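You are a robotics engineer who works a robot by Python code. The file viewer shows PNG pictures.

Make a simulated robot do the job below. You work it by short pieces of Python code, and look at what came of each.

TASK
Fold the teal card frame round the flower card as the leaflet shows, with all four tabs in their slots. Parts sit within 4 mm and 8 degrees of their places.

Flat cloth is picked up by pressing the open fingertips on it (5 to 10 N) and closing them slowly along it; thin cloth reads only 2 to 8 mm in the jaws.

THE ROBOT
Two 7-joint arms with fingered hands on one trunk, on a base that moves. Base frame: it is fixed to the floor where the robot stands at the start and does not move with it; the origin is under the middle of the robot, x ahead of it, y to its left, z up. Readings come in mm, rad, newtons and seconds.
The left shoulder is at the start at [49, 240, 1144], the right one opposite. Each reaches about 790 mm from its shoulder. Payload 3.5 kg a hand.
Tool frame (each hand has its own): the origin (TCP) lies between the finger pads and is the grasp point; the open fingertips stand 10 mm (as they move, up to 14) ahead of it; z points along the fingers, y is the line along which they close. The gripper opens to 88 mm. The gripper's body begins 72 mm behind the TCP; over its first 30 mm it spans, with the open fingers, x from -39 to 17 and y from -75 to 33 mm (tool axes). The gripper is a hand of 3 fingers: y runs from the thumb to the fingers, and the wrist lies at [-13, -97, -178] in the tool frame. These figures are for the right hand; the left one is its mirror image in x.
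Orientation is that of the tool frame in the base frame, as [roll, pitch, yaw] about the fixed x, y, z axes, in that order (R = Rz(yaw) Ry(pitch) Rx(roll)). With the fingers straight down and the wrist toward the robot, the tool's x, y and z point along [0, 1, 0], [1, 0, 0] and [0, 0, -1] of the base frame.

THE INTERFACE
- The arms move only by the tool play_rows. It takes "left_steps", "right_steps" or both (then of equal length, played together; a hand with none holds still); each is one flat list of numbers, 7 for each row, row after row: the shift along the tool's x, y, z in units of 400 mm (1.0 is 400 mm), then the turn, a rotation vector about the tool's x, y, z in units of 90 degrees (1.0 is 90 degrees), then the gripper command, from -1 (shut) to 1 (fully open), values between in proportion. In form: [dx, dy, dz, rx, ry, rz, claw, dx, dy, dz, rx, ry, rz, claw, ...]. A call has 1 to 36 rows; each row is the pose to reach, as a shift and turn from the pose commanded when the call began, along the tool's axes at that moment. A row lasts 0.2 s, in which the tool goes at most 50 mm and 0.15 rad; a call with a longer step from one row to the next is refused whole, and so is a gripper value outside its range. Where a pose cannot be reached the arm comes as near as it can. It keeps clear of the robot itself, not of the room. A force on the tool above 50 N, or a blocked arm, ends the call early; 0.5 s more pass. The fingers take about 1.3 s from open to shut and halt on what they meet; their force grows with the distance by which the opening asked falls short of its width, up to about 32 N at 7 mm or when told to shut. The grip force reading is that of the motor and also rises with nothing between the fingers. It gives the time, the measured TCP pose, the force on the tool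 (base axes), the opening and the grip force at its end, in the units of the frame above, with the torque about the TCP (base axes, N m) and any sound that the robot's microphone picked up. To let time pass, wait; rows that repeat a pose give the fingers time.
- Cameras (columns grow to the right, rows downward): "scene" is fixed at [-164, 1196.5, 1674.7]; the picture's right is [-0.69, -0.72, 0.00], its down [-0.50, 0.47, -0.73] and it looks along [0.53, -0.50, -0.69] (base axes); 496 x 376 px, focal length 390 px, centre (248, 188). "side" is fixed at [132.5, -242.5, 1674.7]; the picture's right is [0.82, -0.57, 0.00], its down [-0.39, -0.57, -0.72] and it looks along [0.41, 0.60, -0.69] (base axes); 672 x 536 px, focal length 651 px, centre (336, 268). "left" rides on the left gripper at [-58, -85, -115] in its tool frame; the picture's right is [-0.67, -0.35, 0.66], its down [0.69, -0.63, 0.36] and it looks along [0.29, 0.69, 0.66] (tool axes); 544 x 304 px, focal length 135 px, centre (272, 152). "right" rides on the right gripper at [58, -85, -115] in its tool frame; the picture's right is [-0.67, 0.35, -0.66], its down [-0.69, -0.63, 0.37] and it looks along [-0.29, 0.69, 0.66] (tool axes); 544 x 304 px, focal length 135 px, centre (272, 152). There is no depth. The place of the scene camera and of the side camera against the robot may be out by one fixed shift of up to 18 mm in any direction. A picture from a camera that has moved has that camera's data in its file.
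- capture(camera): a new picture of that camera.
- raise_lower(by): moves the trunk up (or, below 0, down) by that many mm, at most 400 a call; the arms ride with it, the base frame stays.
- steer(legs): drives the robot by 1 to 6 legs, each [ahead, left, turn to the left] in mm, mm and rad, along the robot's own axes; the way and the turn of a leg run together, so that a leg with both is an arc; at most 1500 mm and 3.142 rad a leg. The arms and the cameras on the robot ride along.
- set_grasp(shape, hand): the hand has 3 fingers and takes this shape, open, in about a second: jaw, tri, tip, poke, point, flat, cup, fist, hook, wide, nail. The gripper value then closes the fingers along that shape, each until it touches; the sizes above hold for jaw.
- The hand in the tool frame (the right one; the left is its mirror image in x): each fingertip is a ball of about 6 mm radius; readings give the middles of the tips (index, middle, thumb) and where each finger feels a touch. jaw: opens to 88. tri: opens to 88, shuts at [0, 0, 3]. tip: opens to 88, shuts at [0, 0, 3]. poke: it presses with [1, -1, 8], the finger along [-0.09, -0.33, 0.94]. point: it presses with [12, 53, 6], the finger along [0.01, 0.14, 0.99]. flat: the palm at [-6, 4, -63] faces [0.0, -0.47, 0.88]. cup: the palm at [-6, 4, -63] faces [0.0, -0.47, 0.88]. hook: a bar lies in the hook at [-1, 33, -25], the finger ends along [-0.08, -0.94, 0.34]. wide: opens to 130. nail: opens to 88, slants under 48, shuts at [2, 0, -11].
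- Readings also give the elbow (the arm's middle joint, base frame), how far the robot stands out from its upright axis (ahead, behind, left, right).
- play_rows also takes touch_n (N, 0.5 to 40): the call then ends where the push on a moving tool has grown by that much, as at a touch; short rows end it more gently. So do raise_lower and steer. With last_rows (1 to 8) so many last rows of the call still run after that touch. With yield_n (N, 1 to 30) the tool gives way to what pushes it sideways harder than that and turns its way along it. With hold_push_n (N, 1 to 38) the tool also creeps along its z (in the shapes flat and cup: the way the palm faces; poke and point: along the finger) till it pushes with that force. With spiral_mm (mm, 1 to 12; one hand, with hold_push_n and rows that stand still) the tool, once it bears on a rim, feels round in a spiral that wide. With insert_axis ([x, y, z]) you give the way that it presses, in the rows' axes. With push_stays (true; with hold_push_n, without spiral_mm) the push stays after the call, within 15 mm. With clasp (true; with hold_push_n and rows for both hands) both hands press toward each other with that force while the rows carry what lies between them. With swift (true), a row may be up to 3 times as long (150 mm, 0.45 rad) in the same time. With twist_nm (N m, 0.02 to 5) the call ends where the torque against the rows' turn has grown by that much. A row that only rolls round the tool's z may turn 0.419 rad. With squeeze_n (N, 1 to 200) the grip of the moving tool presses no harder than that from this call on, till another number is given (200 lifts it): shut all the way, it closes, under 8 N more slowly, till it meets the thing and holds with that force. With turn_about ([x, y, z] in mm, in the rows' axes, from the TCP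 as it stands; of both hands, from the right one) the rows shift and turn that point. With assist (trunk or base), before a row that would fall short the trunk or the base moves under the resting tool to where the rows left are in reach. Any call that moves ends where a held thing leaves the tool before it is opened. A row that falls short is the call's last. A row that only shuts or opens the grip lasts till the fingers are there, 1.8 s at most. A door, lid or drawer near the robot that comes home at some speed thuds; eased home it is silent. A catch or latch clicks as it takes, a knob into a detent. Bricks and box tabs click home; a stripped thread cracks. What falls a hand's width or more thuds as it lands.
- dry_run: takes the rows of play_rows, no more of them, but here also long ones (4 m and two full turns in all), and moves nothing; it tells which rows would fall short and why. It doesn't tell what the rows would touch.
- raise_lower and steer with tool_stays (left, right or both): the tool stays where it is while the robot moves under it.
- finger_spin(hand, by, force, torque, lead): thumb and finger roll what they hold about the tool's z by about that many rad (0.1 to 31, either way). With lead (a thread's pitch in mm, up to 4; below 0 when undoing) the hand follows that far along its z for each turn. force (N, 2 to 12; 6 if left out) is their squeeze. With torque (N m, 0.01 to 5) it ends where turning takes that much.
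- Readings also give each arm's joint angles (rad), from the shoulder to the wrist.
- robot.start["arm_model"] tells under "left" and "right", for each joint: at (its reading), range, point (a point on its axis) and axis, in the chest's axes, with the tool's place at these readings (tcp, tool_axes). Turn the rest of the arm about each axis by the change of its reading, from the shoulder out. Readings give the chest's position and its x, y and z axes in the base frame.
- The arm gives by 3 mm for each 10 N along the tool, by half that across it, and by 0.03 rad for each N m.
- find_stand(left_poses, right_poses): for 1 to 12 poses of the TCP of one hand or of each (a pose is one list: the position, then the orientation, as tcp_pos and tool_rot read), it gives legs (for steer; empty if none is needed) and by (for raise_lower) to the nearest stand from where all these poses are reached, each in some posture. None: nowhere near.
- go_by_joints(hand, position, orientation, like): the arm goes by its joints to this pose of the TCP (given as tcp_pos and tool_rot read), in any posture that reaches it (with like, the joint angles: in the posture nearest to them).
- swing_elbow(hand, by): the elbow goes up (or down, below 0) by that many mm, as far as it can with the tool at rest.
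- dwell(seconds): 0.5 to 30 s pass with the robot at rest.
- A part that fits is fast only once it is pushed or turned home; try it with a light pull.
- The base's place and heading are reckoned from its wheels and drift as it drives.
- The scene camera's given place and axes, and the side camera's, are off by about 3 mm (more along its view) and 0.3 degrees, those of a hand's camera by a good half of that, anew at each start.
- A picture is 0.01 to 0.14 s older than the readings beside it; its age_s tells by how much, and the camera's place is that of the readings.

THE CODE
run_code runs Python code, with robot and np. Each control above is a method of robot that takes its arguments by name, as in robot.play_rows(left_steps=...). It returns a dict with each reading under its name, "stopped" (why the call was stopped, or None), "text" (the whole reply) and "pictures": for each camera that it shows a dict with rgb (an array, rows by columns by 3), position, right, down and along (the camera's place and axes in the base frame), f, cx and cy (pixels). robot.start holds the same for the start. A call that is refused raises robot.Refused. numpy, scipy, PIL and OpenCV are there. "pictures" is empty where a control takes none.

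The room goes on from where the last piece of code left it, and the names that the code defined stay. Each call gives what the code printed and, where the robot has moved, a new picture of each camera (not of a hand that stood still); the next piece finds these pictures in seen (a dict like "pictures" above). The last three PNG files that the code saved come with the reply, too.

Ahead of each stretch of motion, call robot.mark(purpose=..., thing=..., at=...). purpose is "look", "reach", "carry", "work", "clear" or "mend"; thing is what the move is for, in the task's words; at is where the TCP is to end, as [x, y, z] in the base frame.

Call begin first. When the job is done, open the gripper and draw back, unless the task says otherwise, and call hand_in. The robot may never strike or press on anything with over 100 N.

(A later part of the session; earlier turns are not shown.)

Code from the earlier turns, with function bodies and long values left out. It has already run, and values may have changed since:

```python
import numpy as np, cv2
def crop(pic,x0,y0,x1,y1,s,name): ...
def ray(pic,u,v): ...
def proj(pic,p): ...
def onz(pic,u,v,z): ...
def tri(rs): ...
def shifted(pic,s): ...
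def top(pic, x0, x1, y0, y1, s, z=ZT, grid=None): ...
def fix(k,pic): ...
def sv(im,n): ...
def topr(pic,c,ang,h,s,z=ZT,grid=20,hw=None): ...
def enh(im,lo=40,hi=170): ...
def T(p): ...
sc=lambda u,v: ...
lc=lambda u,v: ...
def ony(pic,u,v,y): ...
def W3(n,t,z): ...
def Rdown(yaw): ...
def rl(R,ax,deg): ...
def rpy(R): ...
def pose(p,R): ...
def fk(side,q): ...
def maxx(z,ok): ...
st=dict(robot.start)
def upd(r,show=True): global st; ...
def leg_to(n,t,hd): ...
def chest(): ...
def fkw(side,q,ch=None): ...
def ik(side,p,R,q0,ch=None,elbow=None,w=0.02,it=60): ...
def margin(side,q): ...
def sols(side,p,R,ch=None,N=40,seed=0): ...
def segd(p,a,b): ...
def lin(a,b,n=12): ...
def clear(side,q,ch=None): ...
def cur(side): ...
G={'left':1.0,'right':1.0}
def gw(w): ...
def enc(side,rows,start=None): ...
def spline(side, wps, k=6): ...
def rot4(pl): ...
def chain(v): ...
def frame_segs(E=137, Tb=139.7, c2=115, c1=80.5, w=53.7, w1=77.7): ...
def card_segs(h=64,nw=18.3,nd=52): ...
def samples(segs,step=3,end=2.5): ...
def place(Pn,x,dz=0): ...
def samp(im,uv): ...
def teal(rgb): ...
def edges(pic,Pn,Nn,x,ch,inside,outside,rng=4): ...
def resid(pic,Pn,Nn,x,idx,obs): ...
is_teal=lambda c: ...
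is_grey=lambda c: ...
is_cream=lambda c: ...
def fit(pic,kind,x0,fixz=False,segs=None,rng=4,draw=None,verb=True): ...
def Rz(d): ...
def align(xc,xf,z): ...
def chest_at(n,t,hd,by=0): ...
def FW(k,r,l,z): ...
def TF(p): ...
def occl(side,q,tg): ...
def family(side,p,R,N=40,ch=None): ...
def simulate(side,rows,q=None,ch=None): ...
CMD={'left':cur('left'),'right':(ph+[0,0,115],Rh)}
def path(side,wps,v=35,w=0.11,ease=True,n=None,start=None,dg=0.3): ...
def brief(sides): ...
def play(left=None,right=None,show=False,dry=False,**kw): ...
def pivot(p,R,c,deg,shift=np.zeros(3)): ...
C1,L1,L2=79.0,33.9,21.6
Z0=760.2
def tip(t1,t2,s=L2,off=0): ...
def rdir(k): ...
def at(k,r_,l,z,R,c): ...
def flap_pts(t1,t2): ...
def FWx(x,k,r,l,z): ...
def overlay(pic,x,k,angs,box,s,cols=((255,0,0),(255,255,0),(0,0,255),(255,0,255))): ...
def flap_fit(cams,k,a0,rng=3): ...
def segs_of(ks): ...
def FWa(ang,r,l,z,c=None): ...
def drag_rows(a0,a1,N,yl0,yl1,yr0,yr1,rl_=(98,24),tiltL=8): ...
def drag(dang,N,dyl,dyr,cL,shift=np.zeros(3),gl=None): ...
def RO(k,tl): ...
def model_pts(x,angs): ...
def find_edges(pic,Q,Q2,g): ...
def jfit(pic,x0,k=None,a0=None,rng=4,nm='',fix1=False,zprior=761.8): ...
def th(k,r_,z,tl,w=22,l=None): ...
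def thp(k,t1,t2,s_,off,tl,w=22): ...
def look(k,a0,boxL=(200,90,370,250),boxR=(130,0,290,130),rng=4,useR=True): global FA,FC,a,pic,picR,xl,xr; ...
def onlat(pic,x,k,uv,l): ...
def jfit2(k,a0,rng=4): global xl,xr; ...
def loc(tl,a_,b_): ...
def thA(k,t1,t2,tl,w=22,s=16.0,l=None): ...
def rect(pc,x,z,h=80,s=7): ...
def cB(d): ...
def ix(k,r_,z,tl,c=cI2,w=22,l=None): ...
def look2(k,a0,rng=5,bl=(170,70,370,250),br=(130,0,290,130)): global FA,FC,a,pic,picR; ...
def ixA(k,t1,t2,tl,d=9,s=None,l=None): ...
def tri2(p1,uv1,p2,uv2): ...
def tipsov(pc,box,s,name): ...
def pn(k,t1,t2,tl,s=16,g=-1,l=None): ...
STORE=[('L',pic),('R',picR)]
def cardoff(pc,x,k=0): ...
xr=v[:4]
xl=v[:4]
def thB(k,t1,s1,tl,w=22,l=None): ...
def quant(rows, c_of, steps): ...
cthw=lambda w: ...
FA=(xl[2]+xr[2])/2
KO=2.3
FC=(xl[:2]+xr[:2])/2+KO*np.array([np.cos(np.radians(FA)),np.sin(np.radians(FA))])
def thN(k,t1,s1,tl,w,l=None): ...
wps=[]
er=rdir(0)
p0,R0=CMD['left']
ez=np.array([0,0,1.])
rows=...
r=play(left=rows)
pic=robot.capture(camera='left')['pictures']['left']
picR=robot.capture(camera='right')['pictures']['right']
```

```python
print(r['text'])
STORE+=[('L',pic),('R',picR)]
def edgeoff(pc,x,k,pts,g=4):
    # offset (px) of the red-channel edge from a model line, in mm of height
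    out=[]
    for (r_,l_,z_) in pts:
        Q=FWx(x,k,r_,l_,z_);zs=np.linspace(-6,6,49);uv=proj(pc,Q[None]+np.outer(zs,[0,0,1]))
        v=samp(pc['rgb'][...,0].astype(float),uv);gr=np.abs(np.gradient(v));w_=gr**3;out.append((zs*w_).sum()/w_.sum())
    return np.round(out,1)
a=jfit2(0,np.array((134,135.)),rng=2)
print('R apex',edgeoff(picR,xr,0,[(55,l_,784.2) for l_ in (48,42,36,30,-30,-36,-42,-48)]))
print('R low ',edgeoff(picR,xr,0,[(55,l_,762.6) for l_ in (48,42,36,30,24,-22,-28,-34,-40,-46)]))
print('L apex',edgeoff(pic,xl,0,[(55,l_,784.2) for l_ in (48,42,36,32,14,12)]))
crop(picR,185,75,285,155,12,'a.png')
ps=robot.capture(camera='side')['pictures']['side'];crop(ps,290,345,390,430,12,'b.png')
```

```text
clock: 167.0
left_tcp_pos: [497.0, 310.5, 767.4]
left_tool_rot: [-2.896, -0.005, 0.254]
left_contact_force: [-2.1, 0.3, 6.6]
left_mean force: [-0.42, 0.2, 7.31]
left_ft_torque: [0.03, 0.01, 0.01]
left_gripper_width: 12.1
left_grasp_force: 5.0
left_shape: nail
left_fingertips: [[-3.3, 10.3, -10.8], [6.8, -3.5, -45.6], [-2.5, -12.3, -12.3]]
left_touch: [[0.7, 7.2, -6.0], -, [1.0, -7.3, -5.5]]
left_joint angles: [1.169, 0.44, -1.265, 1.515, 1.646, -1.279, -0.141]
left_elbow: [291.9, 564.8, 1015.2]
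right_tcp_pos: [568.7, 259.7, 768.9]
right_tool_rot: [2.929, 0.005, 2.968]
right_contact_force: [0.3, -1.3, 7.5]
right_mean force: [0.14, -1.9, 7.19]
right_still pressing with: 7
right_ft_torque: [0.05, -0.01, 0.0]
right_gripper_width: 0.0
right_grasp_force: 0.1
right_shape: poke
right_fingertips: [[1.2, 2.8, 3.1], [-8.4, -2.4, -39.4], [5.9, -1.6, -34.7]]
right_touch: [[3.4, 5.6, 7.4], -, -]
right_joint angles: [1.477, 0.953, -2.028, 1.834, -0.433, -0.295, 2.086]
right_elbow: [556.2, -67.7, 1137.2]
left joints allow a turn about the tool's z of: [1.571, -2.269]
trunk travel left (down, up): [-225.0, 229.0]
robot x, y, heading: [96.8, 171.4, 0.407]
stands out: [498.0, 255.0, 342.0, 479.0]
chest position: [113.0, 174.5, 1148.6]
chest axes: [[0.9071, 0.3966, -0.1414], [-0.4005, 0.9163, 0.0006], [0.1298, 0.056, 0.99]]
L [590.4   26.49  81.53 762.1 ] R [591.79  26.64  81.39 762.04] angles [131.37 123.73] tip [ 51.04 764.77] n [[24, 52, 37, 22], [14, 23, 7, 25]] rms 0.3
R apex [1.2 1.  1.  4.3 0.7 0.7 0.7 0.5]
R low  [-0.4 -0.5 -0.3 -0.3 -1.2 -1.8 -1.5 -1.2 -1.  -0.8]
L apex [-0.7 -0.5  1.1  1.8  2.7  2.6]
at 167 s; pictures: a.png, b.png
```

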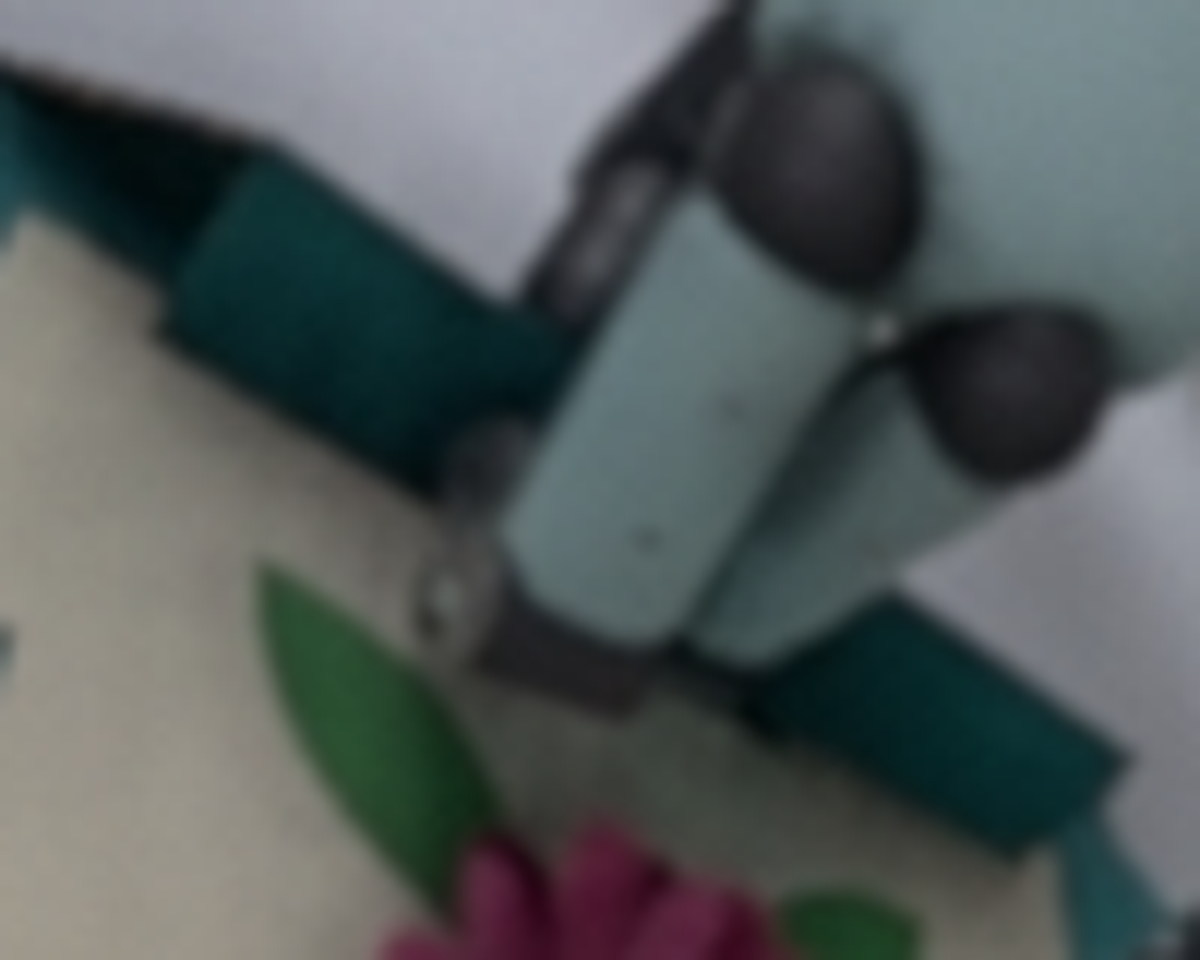

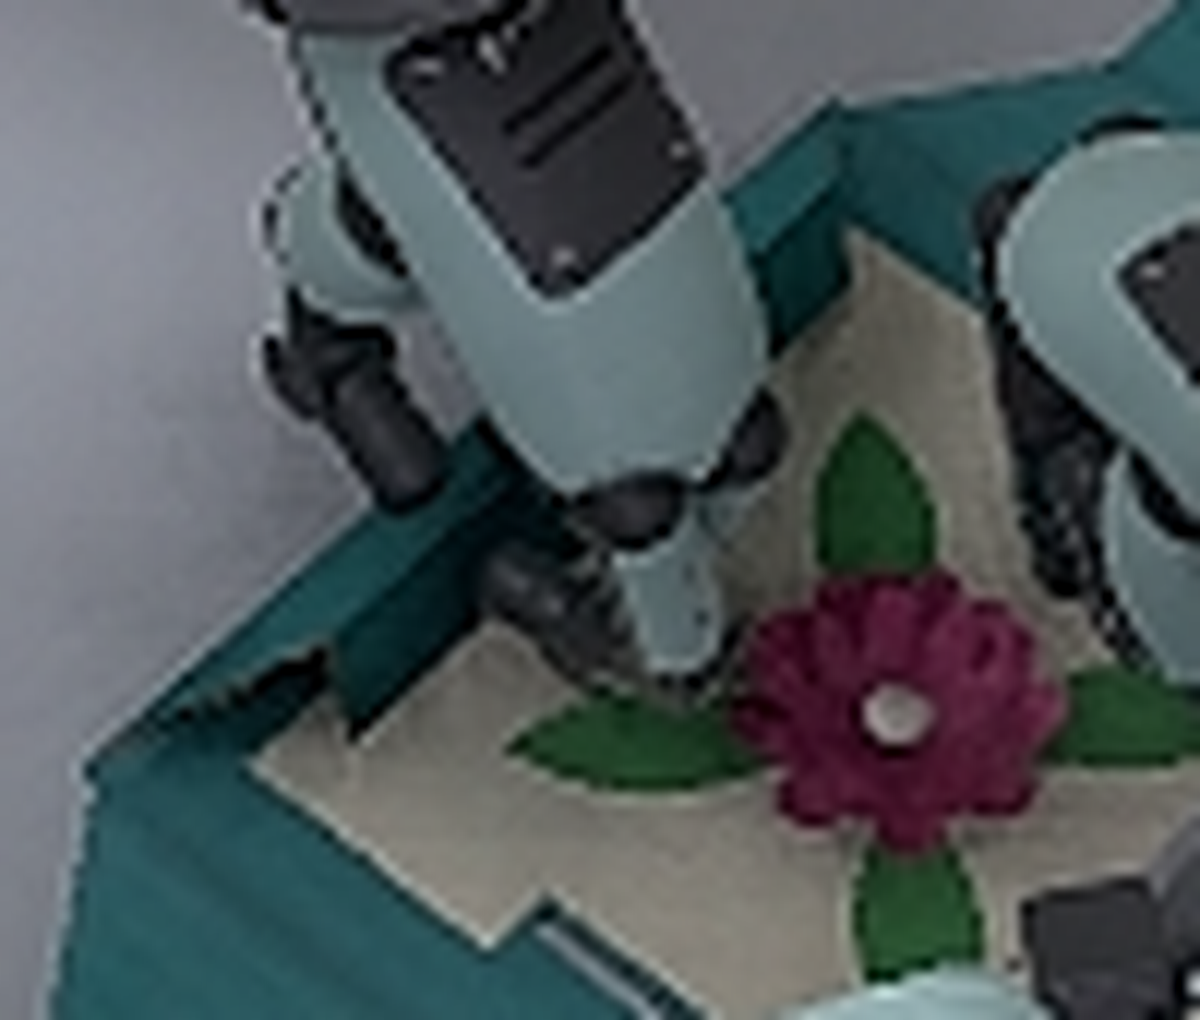

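```python
p0,R0=CMD['left']
rows=[(p0+er*o_+ez*d_,R0,G['left']) for o_,d_ in ((0.5,-.3),(1.0,-.7),(1.5,-1.1),(2.0,-1.5),(2.0,-1.5),(2.0,-1.5))]
r=play(left=rows)
print(st['left_fingertips'])
pic=robot.capture(camera='left')['pictures']['left'];picR=robot.capture(camera='right')['pictures']['right']
def tabcheck(k):
    print('R apex',edgeoff(picR,xr,k,[(55,l_,784.2) for l_ in (48,42,36,-30,-36,-42,-48)]))
    print('R low ',edgeoff(picR,xr,k,[(55,l_,762.6) for l_ in (48,42,36,30,-22,-28,-34,-40,-46)]))
a=jfit2(0,np.array((134,135.)),rng=2.5);tabcheck(0)
sv(overlay(pic,xl,0,[(135,135)],(230,110,350,240),9),'a.png');crop(picR,185,75,285,155,12,'b.png')
ps=robot.capture(camera='side')['pictures']['side'];crop(ps,290,345,390,430,12,'c.png')
```

```text
t 168.3 stopped: None {'left_mean force': [0.38, -0.59, 7.94], 'left_touch': [[1.0, 6.6, -6.5], None, [0.2, -7.4, -5.5]], 'right_mean force': [0.5, -0.97, 7.0], 'right_still pressing with': 7, 'right_touch': [[2.6, 4.5, 8.2], None, None], "left joints allow a turn about the tool's z of": [1.571, -2.269]}
left TF [ 62.7  20.9 766.5] dev [ 0.7 -0.3  2.2] F [-0.9  0.3  8.4] w 11.9 gf 4.9 elb [ 493.  406. 1013.] q [1.166, 0.443, -1.265, 1.517, 1.644, -1.278, -0.143]
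   tips [[-2.1, 10.9, -11.1], [-1.9, -11.6, -12.3]] -> idx [ 49.4  23.  774.6] th [ 71.   22.9 781.2]
   left touch at [[54.7, 19.9, 771.2], '-', [68.5, 20.8, 773.6]]
   right touch at [[-0.6, -35.6, 761.8], '-', '-']
[[-2.1, 10.9, -11.1], [7.2, -3.3, -46.3], [-1.9, -11.6, -12.3]]
L [589.94  26.96  81.51 761.74] R [591.73  26.6   81.37 761.98] angles [131.17 123.24] tip [ 50.88 764.91] n [[20, 52, 37, 22], [12, 23, 7, 25]] rms 0.31
R apex [1.  1.  1.  0.6 0.7 0.8 0.6]
R low  [ 0.  -0.2  0.   0.1 -1.7 -1.4 -0.7 -1.  -0.6]
at 168 s; pictures: scene, side, a.png, b.png, c.png
```

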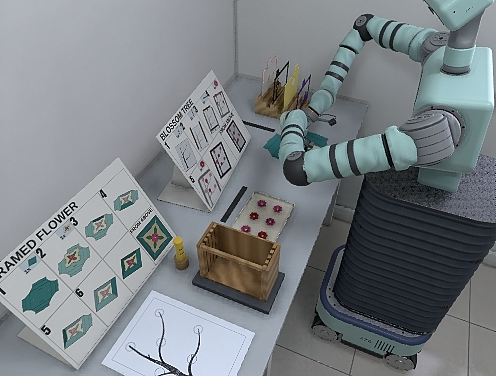

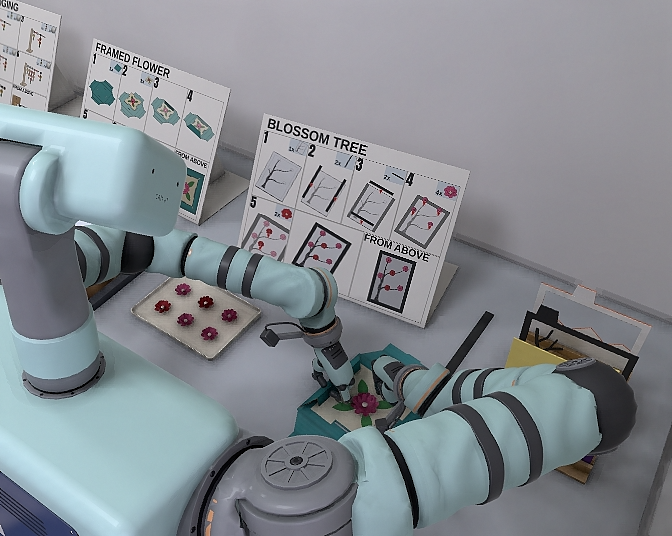

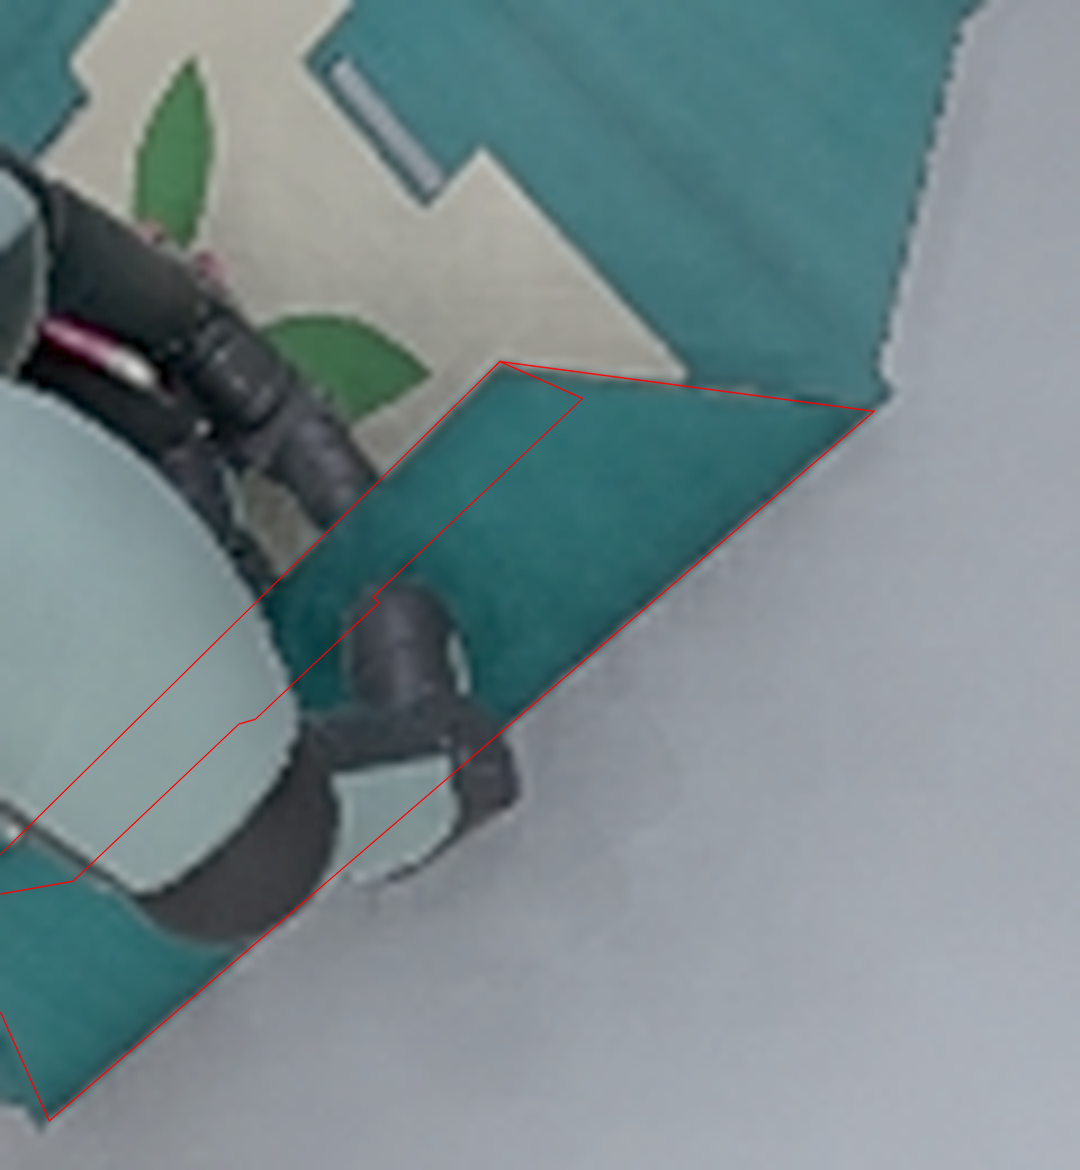

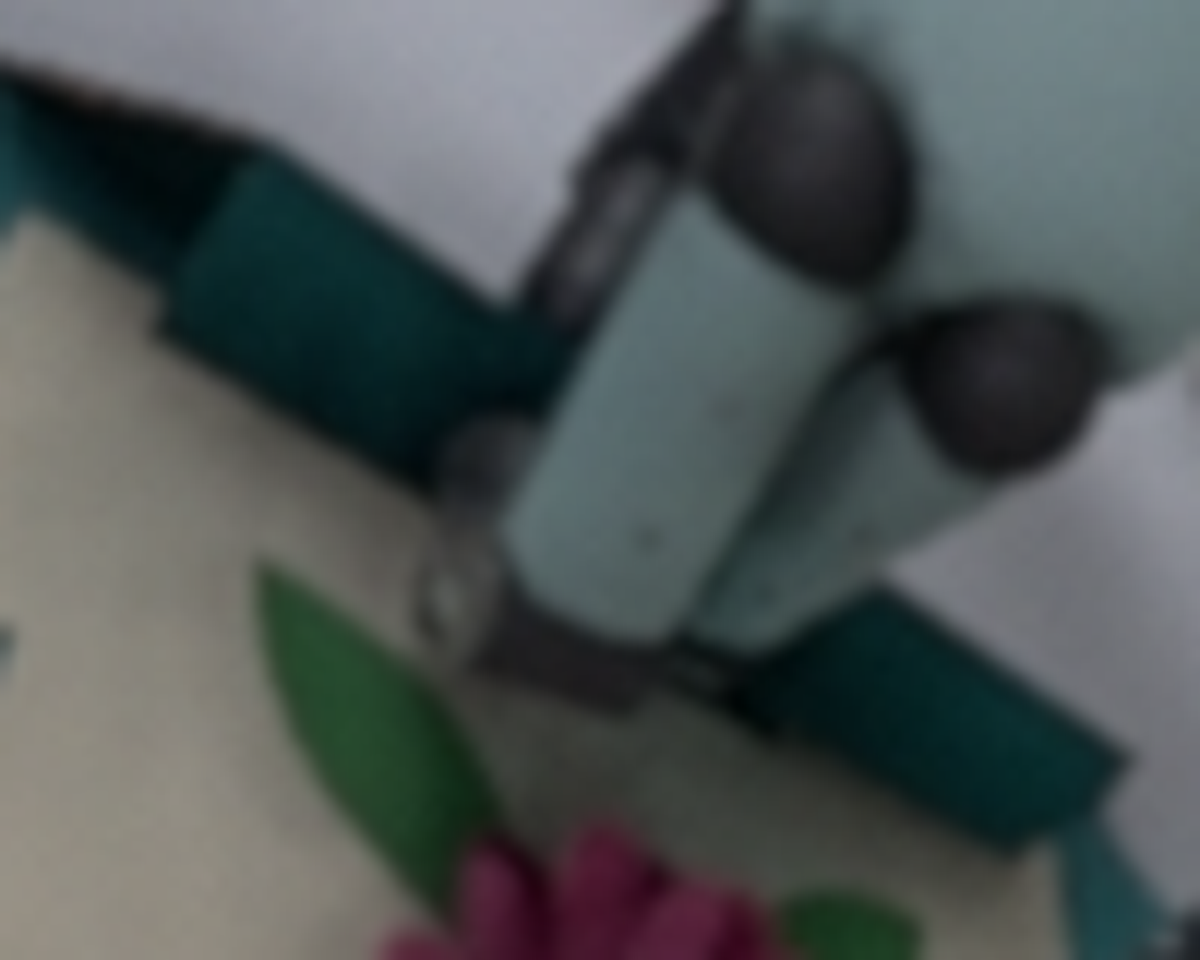

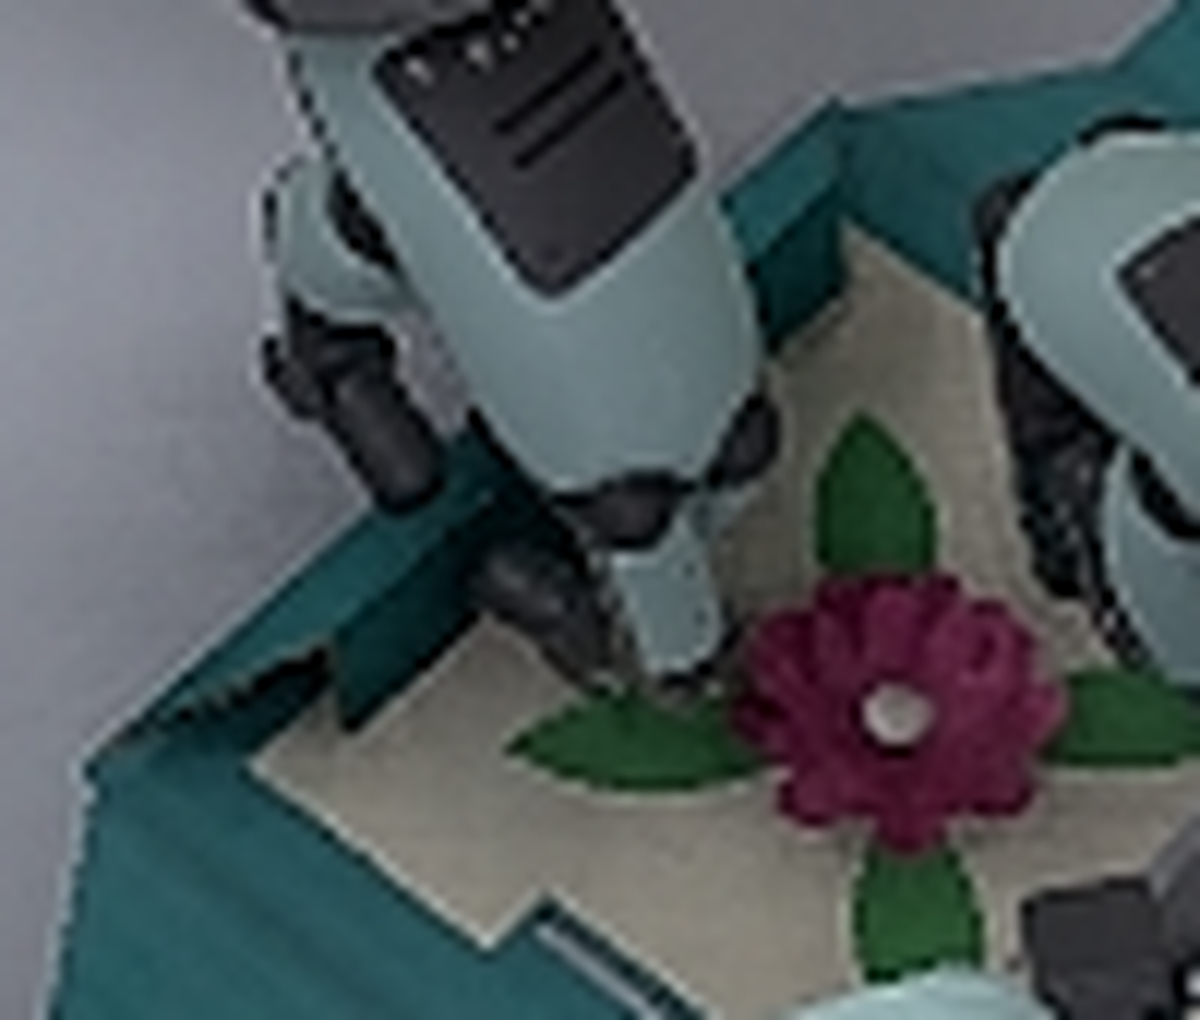

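```python
psf=fix('side',ps)
xs=xr.copy()
ref=[(64,64,762.4),(18.3,64,762.4),(18.3,52,762.4)]
for q in ref: print(q,((proj(psf,FWx(xs,0,*q)[None])[0]-[290,345])*12).round(),((proj(picR,FWx(xs,0,*q)[None])[0]-[185,75])*12).round())
for t in ((135,135),(132.3,137),(132.3,130),(131,124)):
    A_=tip(*t,0);B_=tip(*t)
    print(t,'side apex',((proj(psf,FWx(xs,0,A_[0],52.7,A_[1]+.6)[None])[0]-[290,345])*12).round(),'low',((proj(psf,FWx(xs,0,B_[0]-.7,52.7,B_[1])[None])[0]-[290,345])*12).round(),
      'R apex',((proj(picR,np.array([FWx(xs,0,A_[0],l_,A_[1]+.6) for l_ in (52.7,-52.7)]))-[185,75])*12).round().tolist(),'low',((proj(picR,np.array([FWx(xs,0,B_[0]-.7,l_,B_[1]) for l_ in (52.7,-52.7)]))-[185,75])*12).round().tolist())
crop(ps,293,388,343,428,24,'a.png')
```

```text
(64, 64, 762.4) [203. 736.] [ 38. 195.]
(18.3, 64, 762.4) [447. 922.] [-166.  529.]
(18.3, 52, 762.4) [505. 865.] [ 24. 621.]
(135, 135) side apex [301. 627.] low [309. 723.] R apex [[271.0, 146.0], [1146.0, 767.0]] low [[145.0, 339.0], [1012.0, 866.0]]
(132.3, 137) side apex [295. 618.] low [304. 714.] R apex [[281.0, 129.0], [1151.0, 755.0]] low [[153.0, 324.0], [1018.0, 856.0]]
(132.3, 130) side apex [295. 618.] low [318. 724.] R apex [[281.0, 129.0], [1151.0, 755.0]] low [[146.0, 340.0], [1021.0, 871.0]]
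(131, 124) side apex [292. 613.] low [329. 728.] R apex [[286.0, 121.0], [1154.0, 749.0]] low [[145.0, 345.0], [1028.0, 880.0]]
at 168 s; pictures: a.png
```

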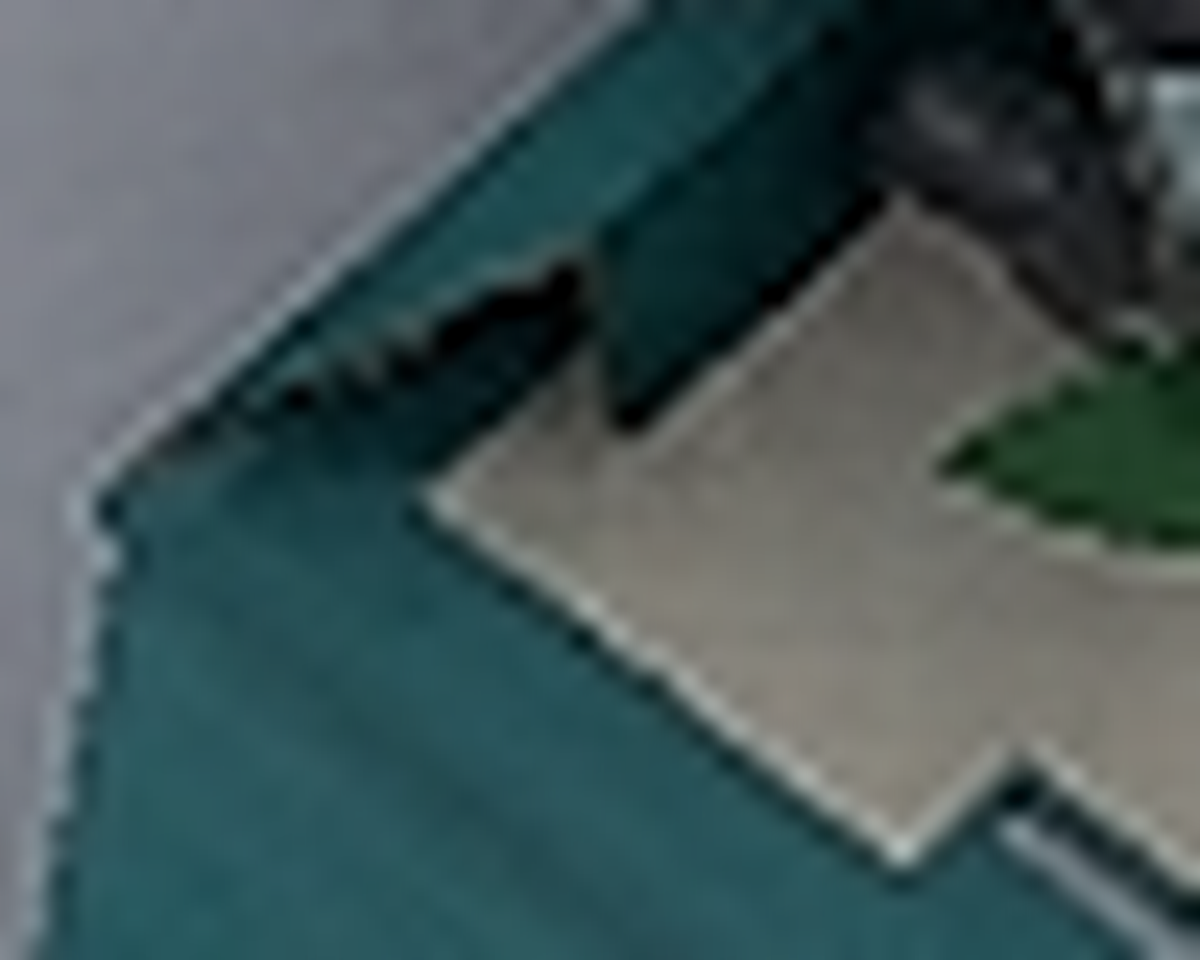

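```python
def xing(pc,x,k,Q0,dirv,span=4.5,gam=1.0,ch=0):
    # 50% crossing along dirv (flap coords), mean profile over the points Q0
    us=np.linspace(-span,span,73);prof=[]
    for q in Q0:
        P_=np.array([FWx(x,k,*(np.array(q)+u*np.array(dirv))) for u in us]);prof.append(samp((pc['rgb'][...,ch]/255.)**gam,proj(pc,P_)))
    v=np.mean(prof,0);A_,B_=v[:4].mean(),v[-4:].mean();f=(v-A_)/(B_-A_);j=np.where((f[:-1]<.5)&(f[1:]>=.5))[0]
    j=j[np.argmin(abs(j-36))];return round(us[j]+(us[1]-us[0])*(.5-f[j])/(f[j+1]-f[j]),2)
pss=[fix('side',robot.capture(camera='side')['pictures']['side']) for _ in range(3)]
psm=dict(pss[0]);psm['rgb']=np.mean([p_['rgb'] for p_ in pss],0).astype(np.uint8)
# align the side picture on the card's edges
xs=xr.copy();xs[:2]=xs[:2]+[ -5,-6]
best=None
c=fit(psm,'card',np.r_[xr[0]-2,xr[1]-7.5,xr[2],xr[3]+1.4],fixz=True,rng=4);xs=np.r_[c[:3],xr[3]]
L_=lambda a_,b_,n=10:np.linspace(a_,b_,n)
for nm,pc,x in (('side',psm,xs),('R',picR,xr)):
  for gam in (1,2.2):
    print(nm,gam,'wall foot r-55 at z762.6:',xing(pc,x,0,[(55,l_,762.6) for l_ in L_(32,48)],(1,0,0),5,gam),
      'right part',xing(pc,x,0,[(55,l_,762.6) for l_ in L_(-46,-30)],(1,0,0),5,gam),
      'card edge r=64',xing(pc,x,0,[(64,l_,762.4) for l_ in L_(57,60)],(1,0,0),4,gam),
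      'notch r=+18.3',xing(pc,x,0,[(18.3,l_,762.4) for l_ in L_(59,61)],(1,0,0),4,gam),
      'notch r=-18.3',xing(pc,x,0,[(-18.3,l_,762.4) for l_ in L_(59,61)],(1,0,0),4,gam),
      'apex z',xing(pc,x,0,[(55,l_,784.2) for l_ in L_(36,48)],(0,0,1),5,gam,ch=1))
print(TF(psm['position']),TF(picR['position']))
```

```text
card [590.09  18.2   80.18 763.38] n 23 rms 0.19
   {5: 0.2, 6: 0.2, 14: -0.0, 19: 0.3}
side 1 wall foot r-55 at z762.6: 0.59 right part -3.81 card edge r=64 -0.35 notch r=+18.3 -0.22 notch r=-18.3 -1.75 apex z 2.61
side 2.2 wall foot r-55 at z762.6: 0.5 right part 4.5 card edge r=64 -0.5 notch r=+18.3 -0.05 notch r=-18.3 -1.66 apex z 2.34
R 1 wall foot r-55 at z762.6: -0.07 right part -0.95 card edge r=64 -1.79 notch r=+18.3 -1.93 notch r=-18.3 -1.59 apex z 1.23
R 2.2 wall foot r-55 at z762.6: -1.08 right part -2.15 card edge r=64 -2.56 notch r=+18.3 -1.59 notch r=-18.3 -1.87 apex z 1.56
[-389.71  504.31 1685.56] [-80.79  61.25 863.7 ]
at 168 s; pictures: none, as the robot has not moved
```

```python
p0,R0=CMD['left']
rows=[(p0+er*o_+ez*d_,R0,G['left']) for o_,d_ in ((-.15,-.7),(-.3,-1.4),(-.45,-2.1),(-.6,-2.8),(-.7,-3.3),(-.7,-3.3),(-.7,-3.3))]
r=play(left=rows,squeeze_n=15)
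print(st['left_fingertips'])
pic=robot.capture(camera='left')['pictures']['left'];picR=robot.capture(camera='right')['pictures']['right']
a=jfit2(0,np.array((134,135.)),rng=2.5);tabcheck(0)
crop(picR,185,75,285,155,12,'b.png')
ps=robot.capture(camera='side')['pictures']['side'];crop(ps,293,388,343,428,24,'c.png')
```

```text
t 170.0 stopped: None {'left_mean force': [-0.46, 0.72, 13.58], 'left_touch': [[0.5, 7.1, -6.9], None, [2.7, -7.6, -7.9]], 'right_mean force': [1.02, -1.45, 6.75], 'right_still pressing with': 7, 'right_touch': [[2.7, 4.7, 8.0], None, None], "left joints allow a turn about the tool's z of": [1.571, -2.269]}
left TF [ 61.5  22.4 765.7] dev [-0.8 -0.5  4.7] F [ 0.5 -0.1 13.8] w 13.8 gf 4.6 elb [ 488.  405. 1012.] q [1.164, 0.442, -1.265, 1.511, 1.641, -1.274, -0.147]
   tips [[-3.7, 10.9, -10.3], [-0.7, -13.3, -12.9]] -> idx [ 48.4  26.1 773. ] th [ 71.3  23.2 781.4]
   left touch at [[53.0, 21.9, 770.7], '-', [67.0, 19.7, 775.2]]
   right touch at [[-0.4, -35.5, 762.1], '-', '-']
[[-3.7, 10.9, -10.3], [6.1, -3.6, -44.0], [-0.7, -13.3, -12.9]]
L [589.78  26.79  81.42 762.25] R [591.79  26.68  81.4  762.01] angles [133.18 122.96] tip [ 50.63 763.95] n [[24, 52, 37, 22], [13, 23, 7, 25]] rms 0.31
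R apex [1.  0.9 1.  0.6 0.6 0.7 0.6]
R low  [ 0.1 -0.1  0.   0.1 -1.1 -0.8 -0.8 -1.2 -0.4]
at 170 s; pictures: scene, side, b.png, c.png
```

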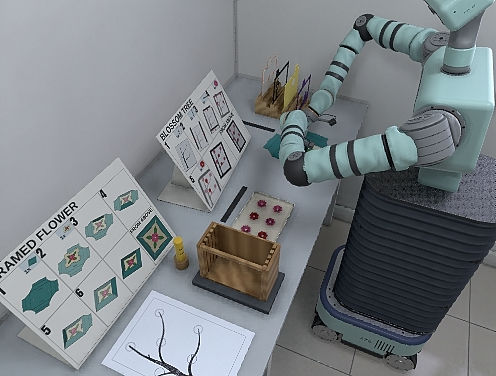

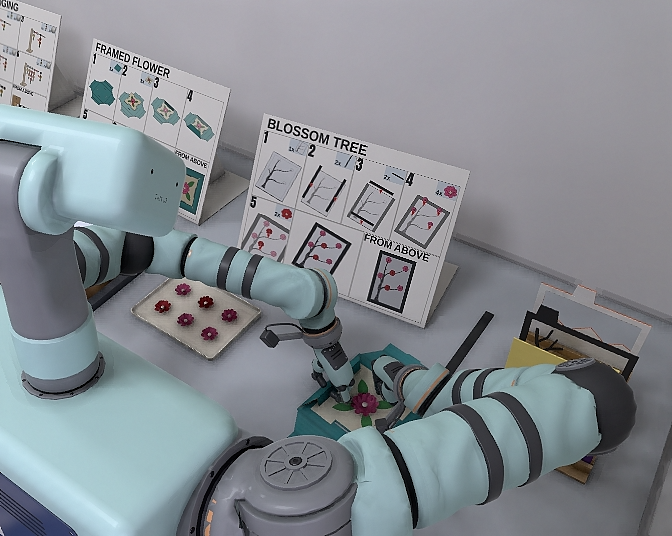

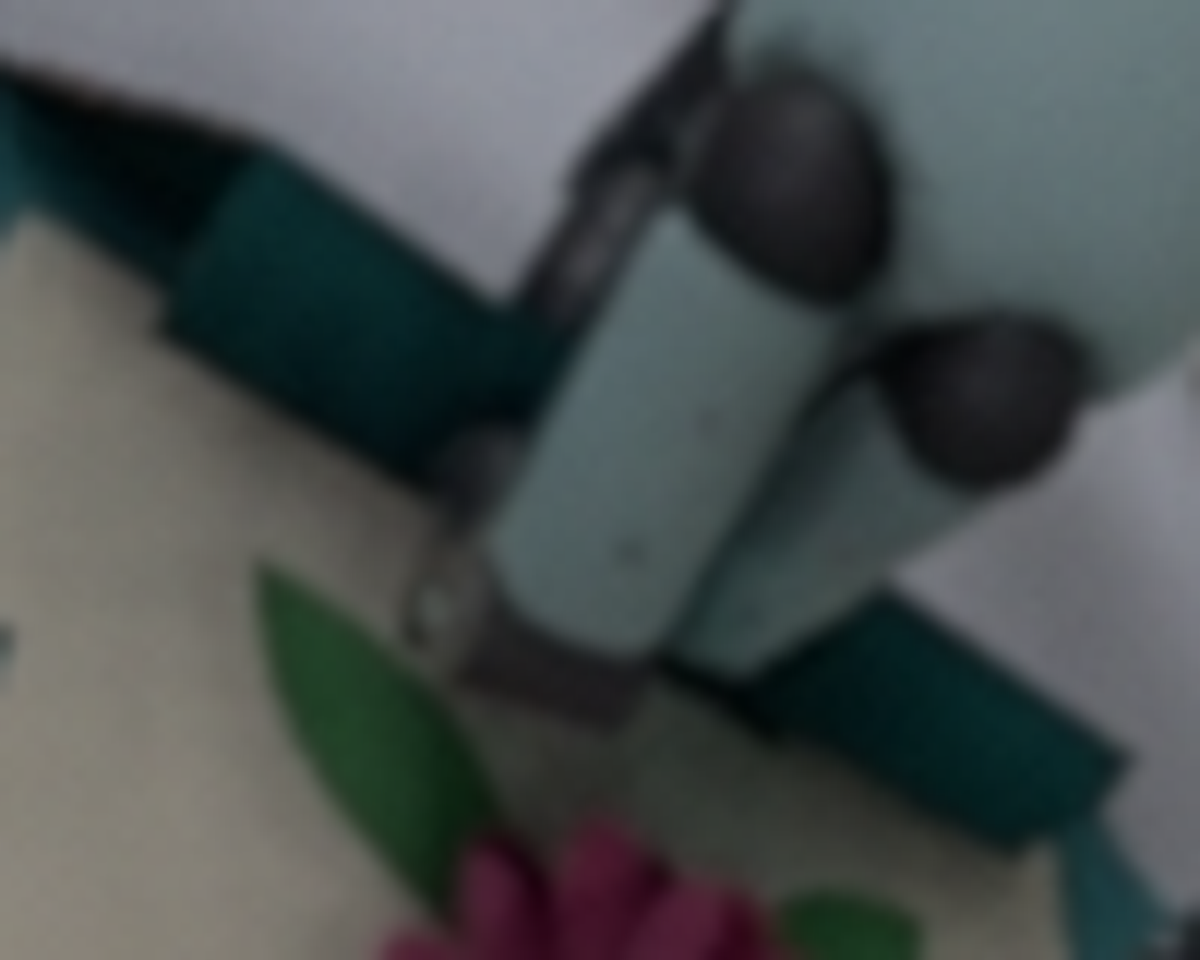

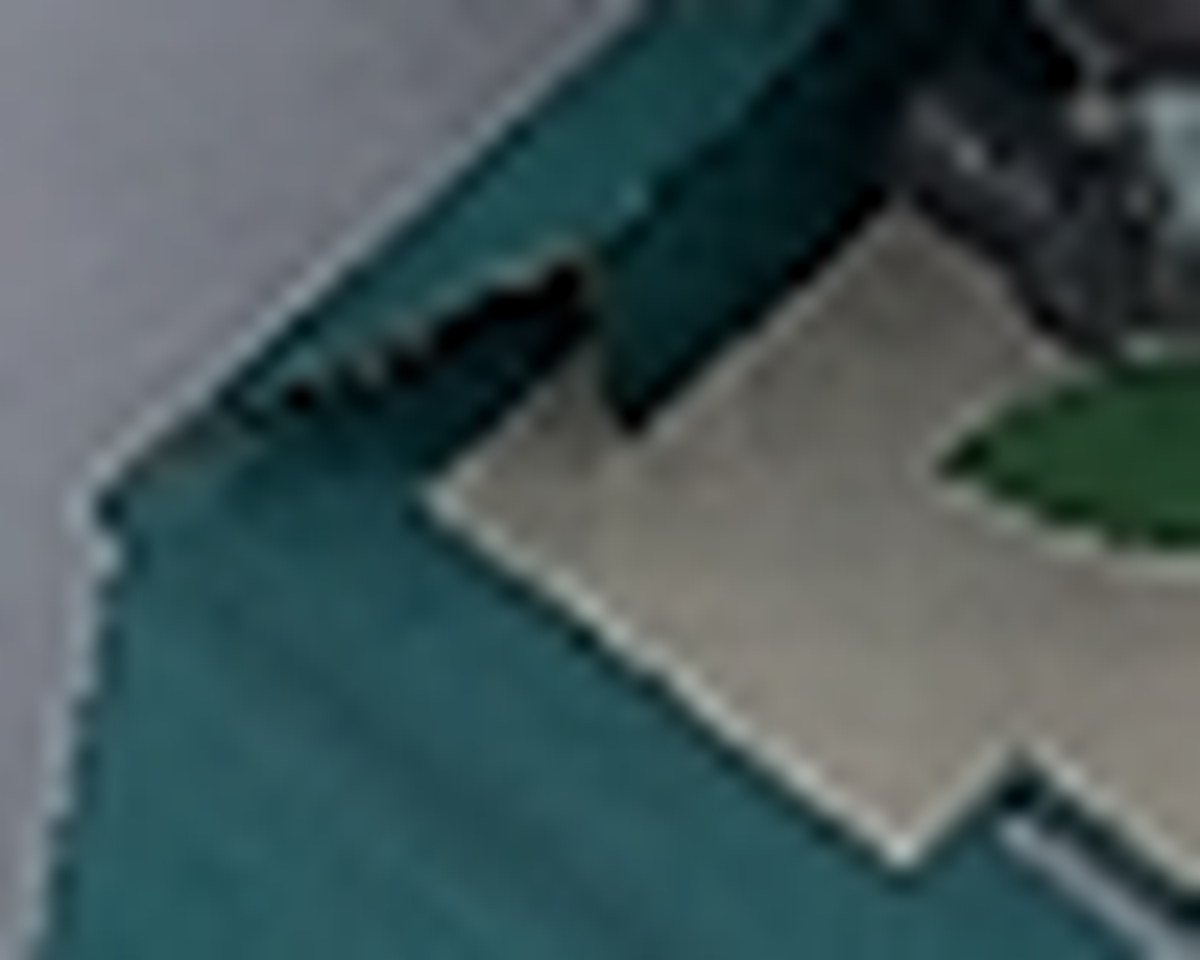

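```python
STORE+=[('L',pic),('R',picR)]
p0,R0=CMD['left']
rows=[(p0+er*o_+ez*d_,R0,G['left']) for o_,d_ in ((.3,1.2),(.7,2.3),(1.2,2.4),(1.7,2.2),(2.2,2.0),(2.7,1.8),(2.7,1.8),(2.7,1.8))]
r=play(left=rows)
print(st['left_fingertips'])
pic=robot.capture(camera='left')['pictures']['left'];picR=robot.capture(camera='right')['pictures']['right']
tabcheck(0);a=jfit2(0,np.array((134,135.)),rng=2.5);tabcheck(0)
crop(picR,185,75,285,155,12,'b.png')
ps=robot.capture(camera='side')['pictures']['side'];crop(ps,293,388,343,428,24,'c.png')
```

```text
t 172.1 stopped: None {'left_mean force': [1.24, -3.03, 7.51], 'left_touch': [[0.4, 6.4, -5.9], None, [2.5, -6.5, -6.7]], 'right_mean force': [-0.33, -0.37, 6.74], 'right_still pressing with': 7, 'right_touch': [[3.4, 4.4, 7.8], None, None], "left joints allow a turn about the tool's z of": [1.571, -2.269], 'heard': 'click'}
left TF [ 63.1  22.  765.5] dev [-0.6 -1.7  2.7] F [-0.  -4.1  7.6] w 12.6 gf 10.3 elb [ 486.  405. 1012.] q [1.162, 0.447, -1.265, 1.517, 1.642, -1.276, -0.15]
   tips [[-3.7, 10.9, -10.3], [-2.6, -11.4, -13.4]] -> idx [ 50.   25.6 772.9] th [ 70.9  24.6 781.2]
   left touch at [[55.4, 21.6, 769.7], '-', [67.8, 19.5, 773.6]]
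   right touch at [[-0.4, -34.7, 762.2], '-', '-']
[[-3.7, 10.9, -10.3], [7.6, -3.1, -46.4], [-2.6, -11.4, -13.4]]
R apex [-0.4 -0.5 -0.6 -0.8 -0.9 -0.9 -1. ]
R low  [ 0.7  0.4  0.5  0.7 -0.1 -0.2  0.1 -0.2  0.3]
L [590.14  25.9   81.44 762.51] R [591.77  26.79  81.37 761.98] angles [136.09 138.15] tip [ 56.17 762.17] n [[20, 52, 37, 22], [14, 23, 7, 25]] rms 0.31
R apex [-0.5 -0.5 -0.6 -0.9 -0.9 -0.9 -1. ]
R low  [ 0.6  0.3  0.4  0.6 -0.2 -0.2  0.  -0.2  0.2]
at 172 s; pictures: scene, side, b.png, c.png
```

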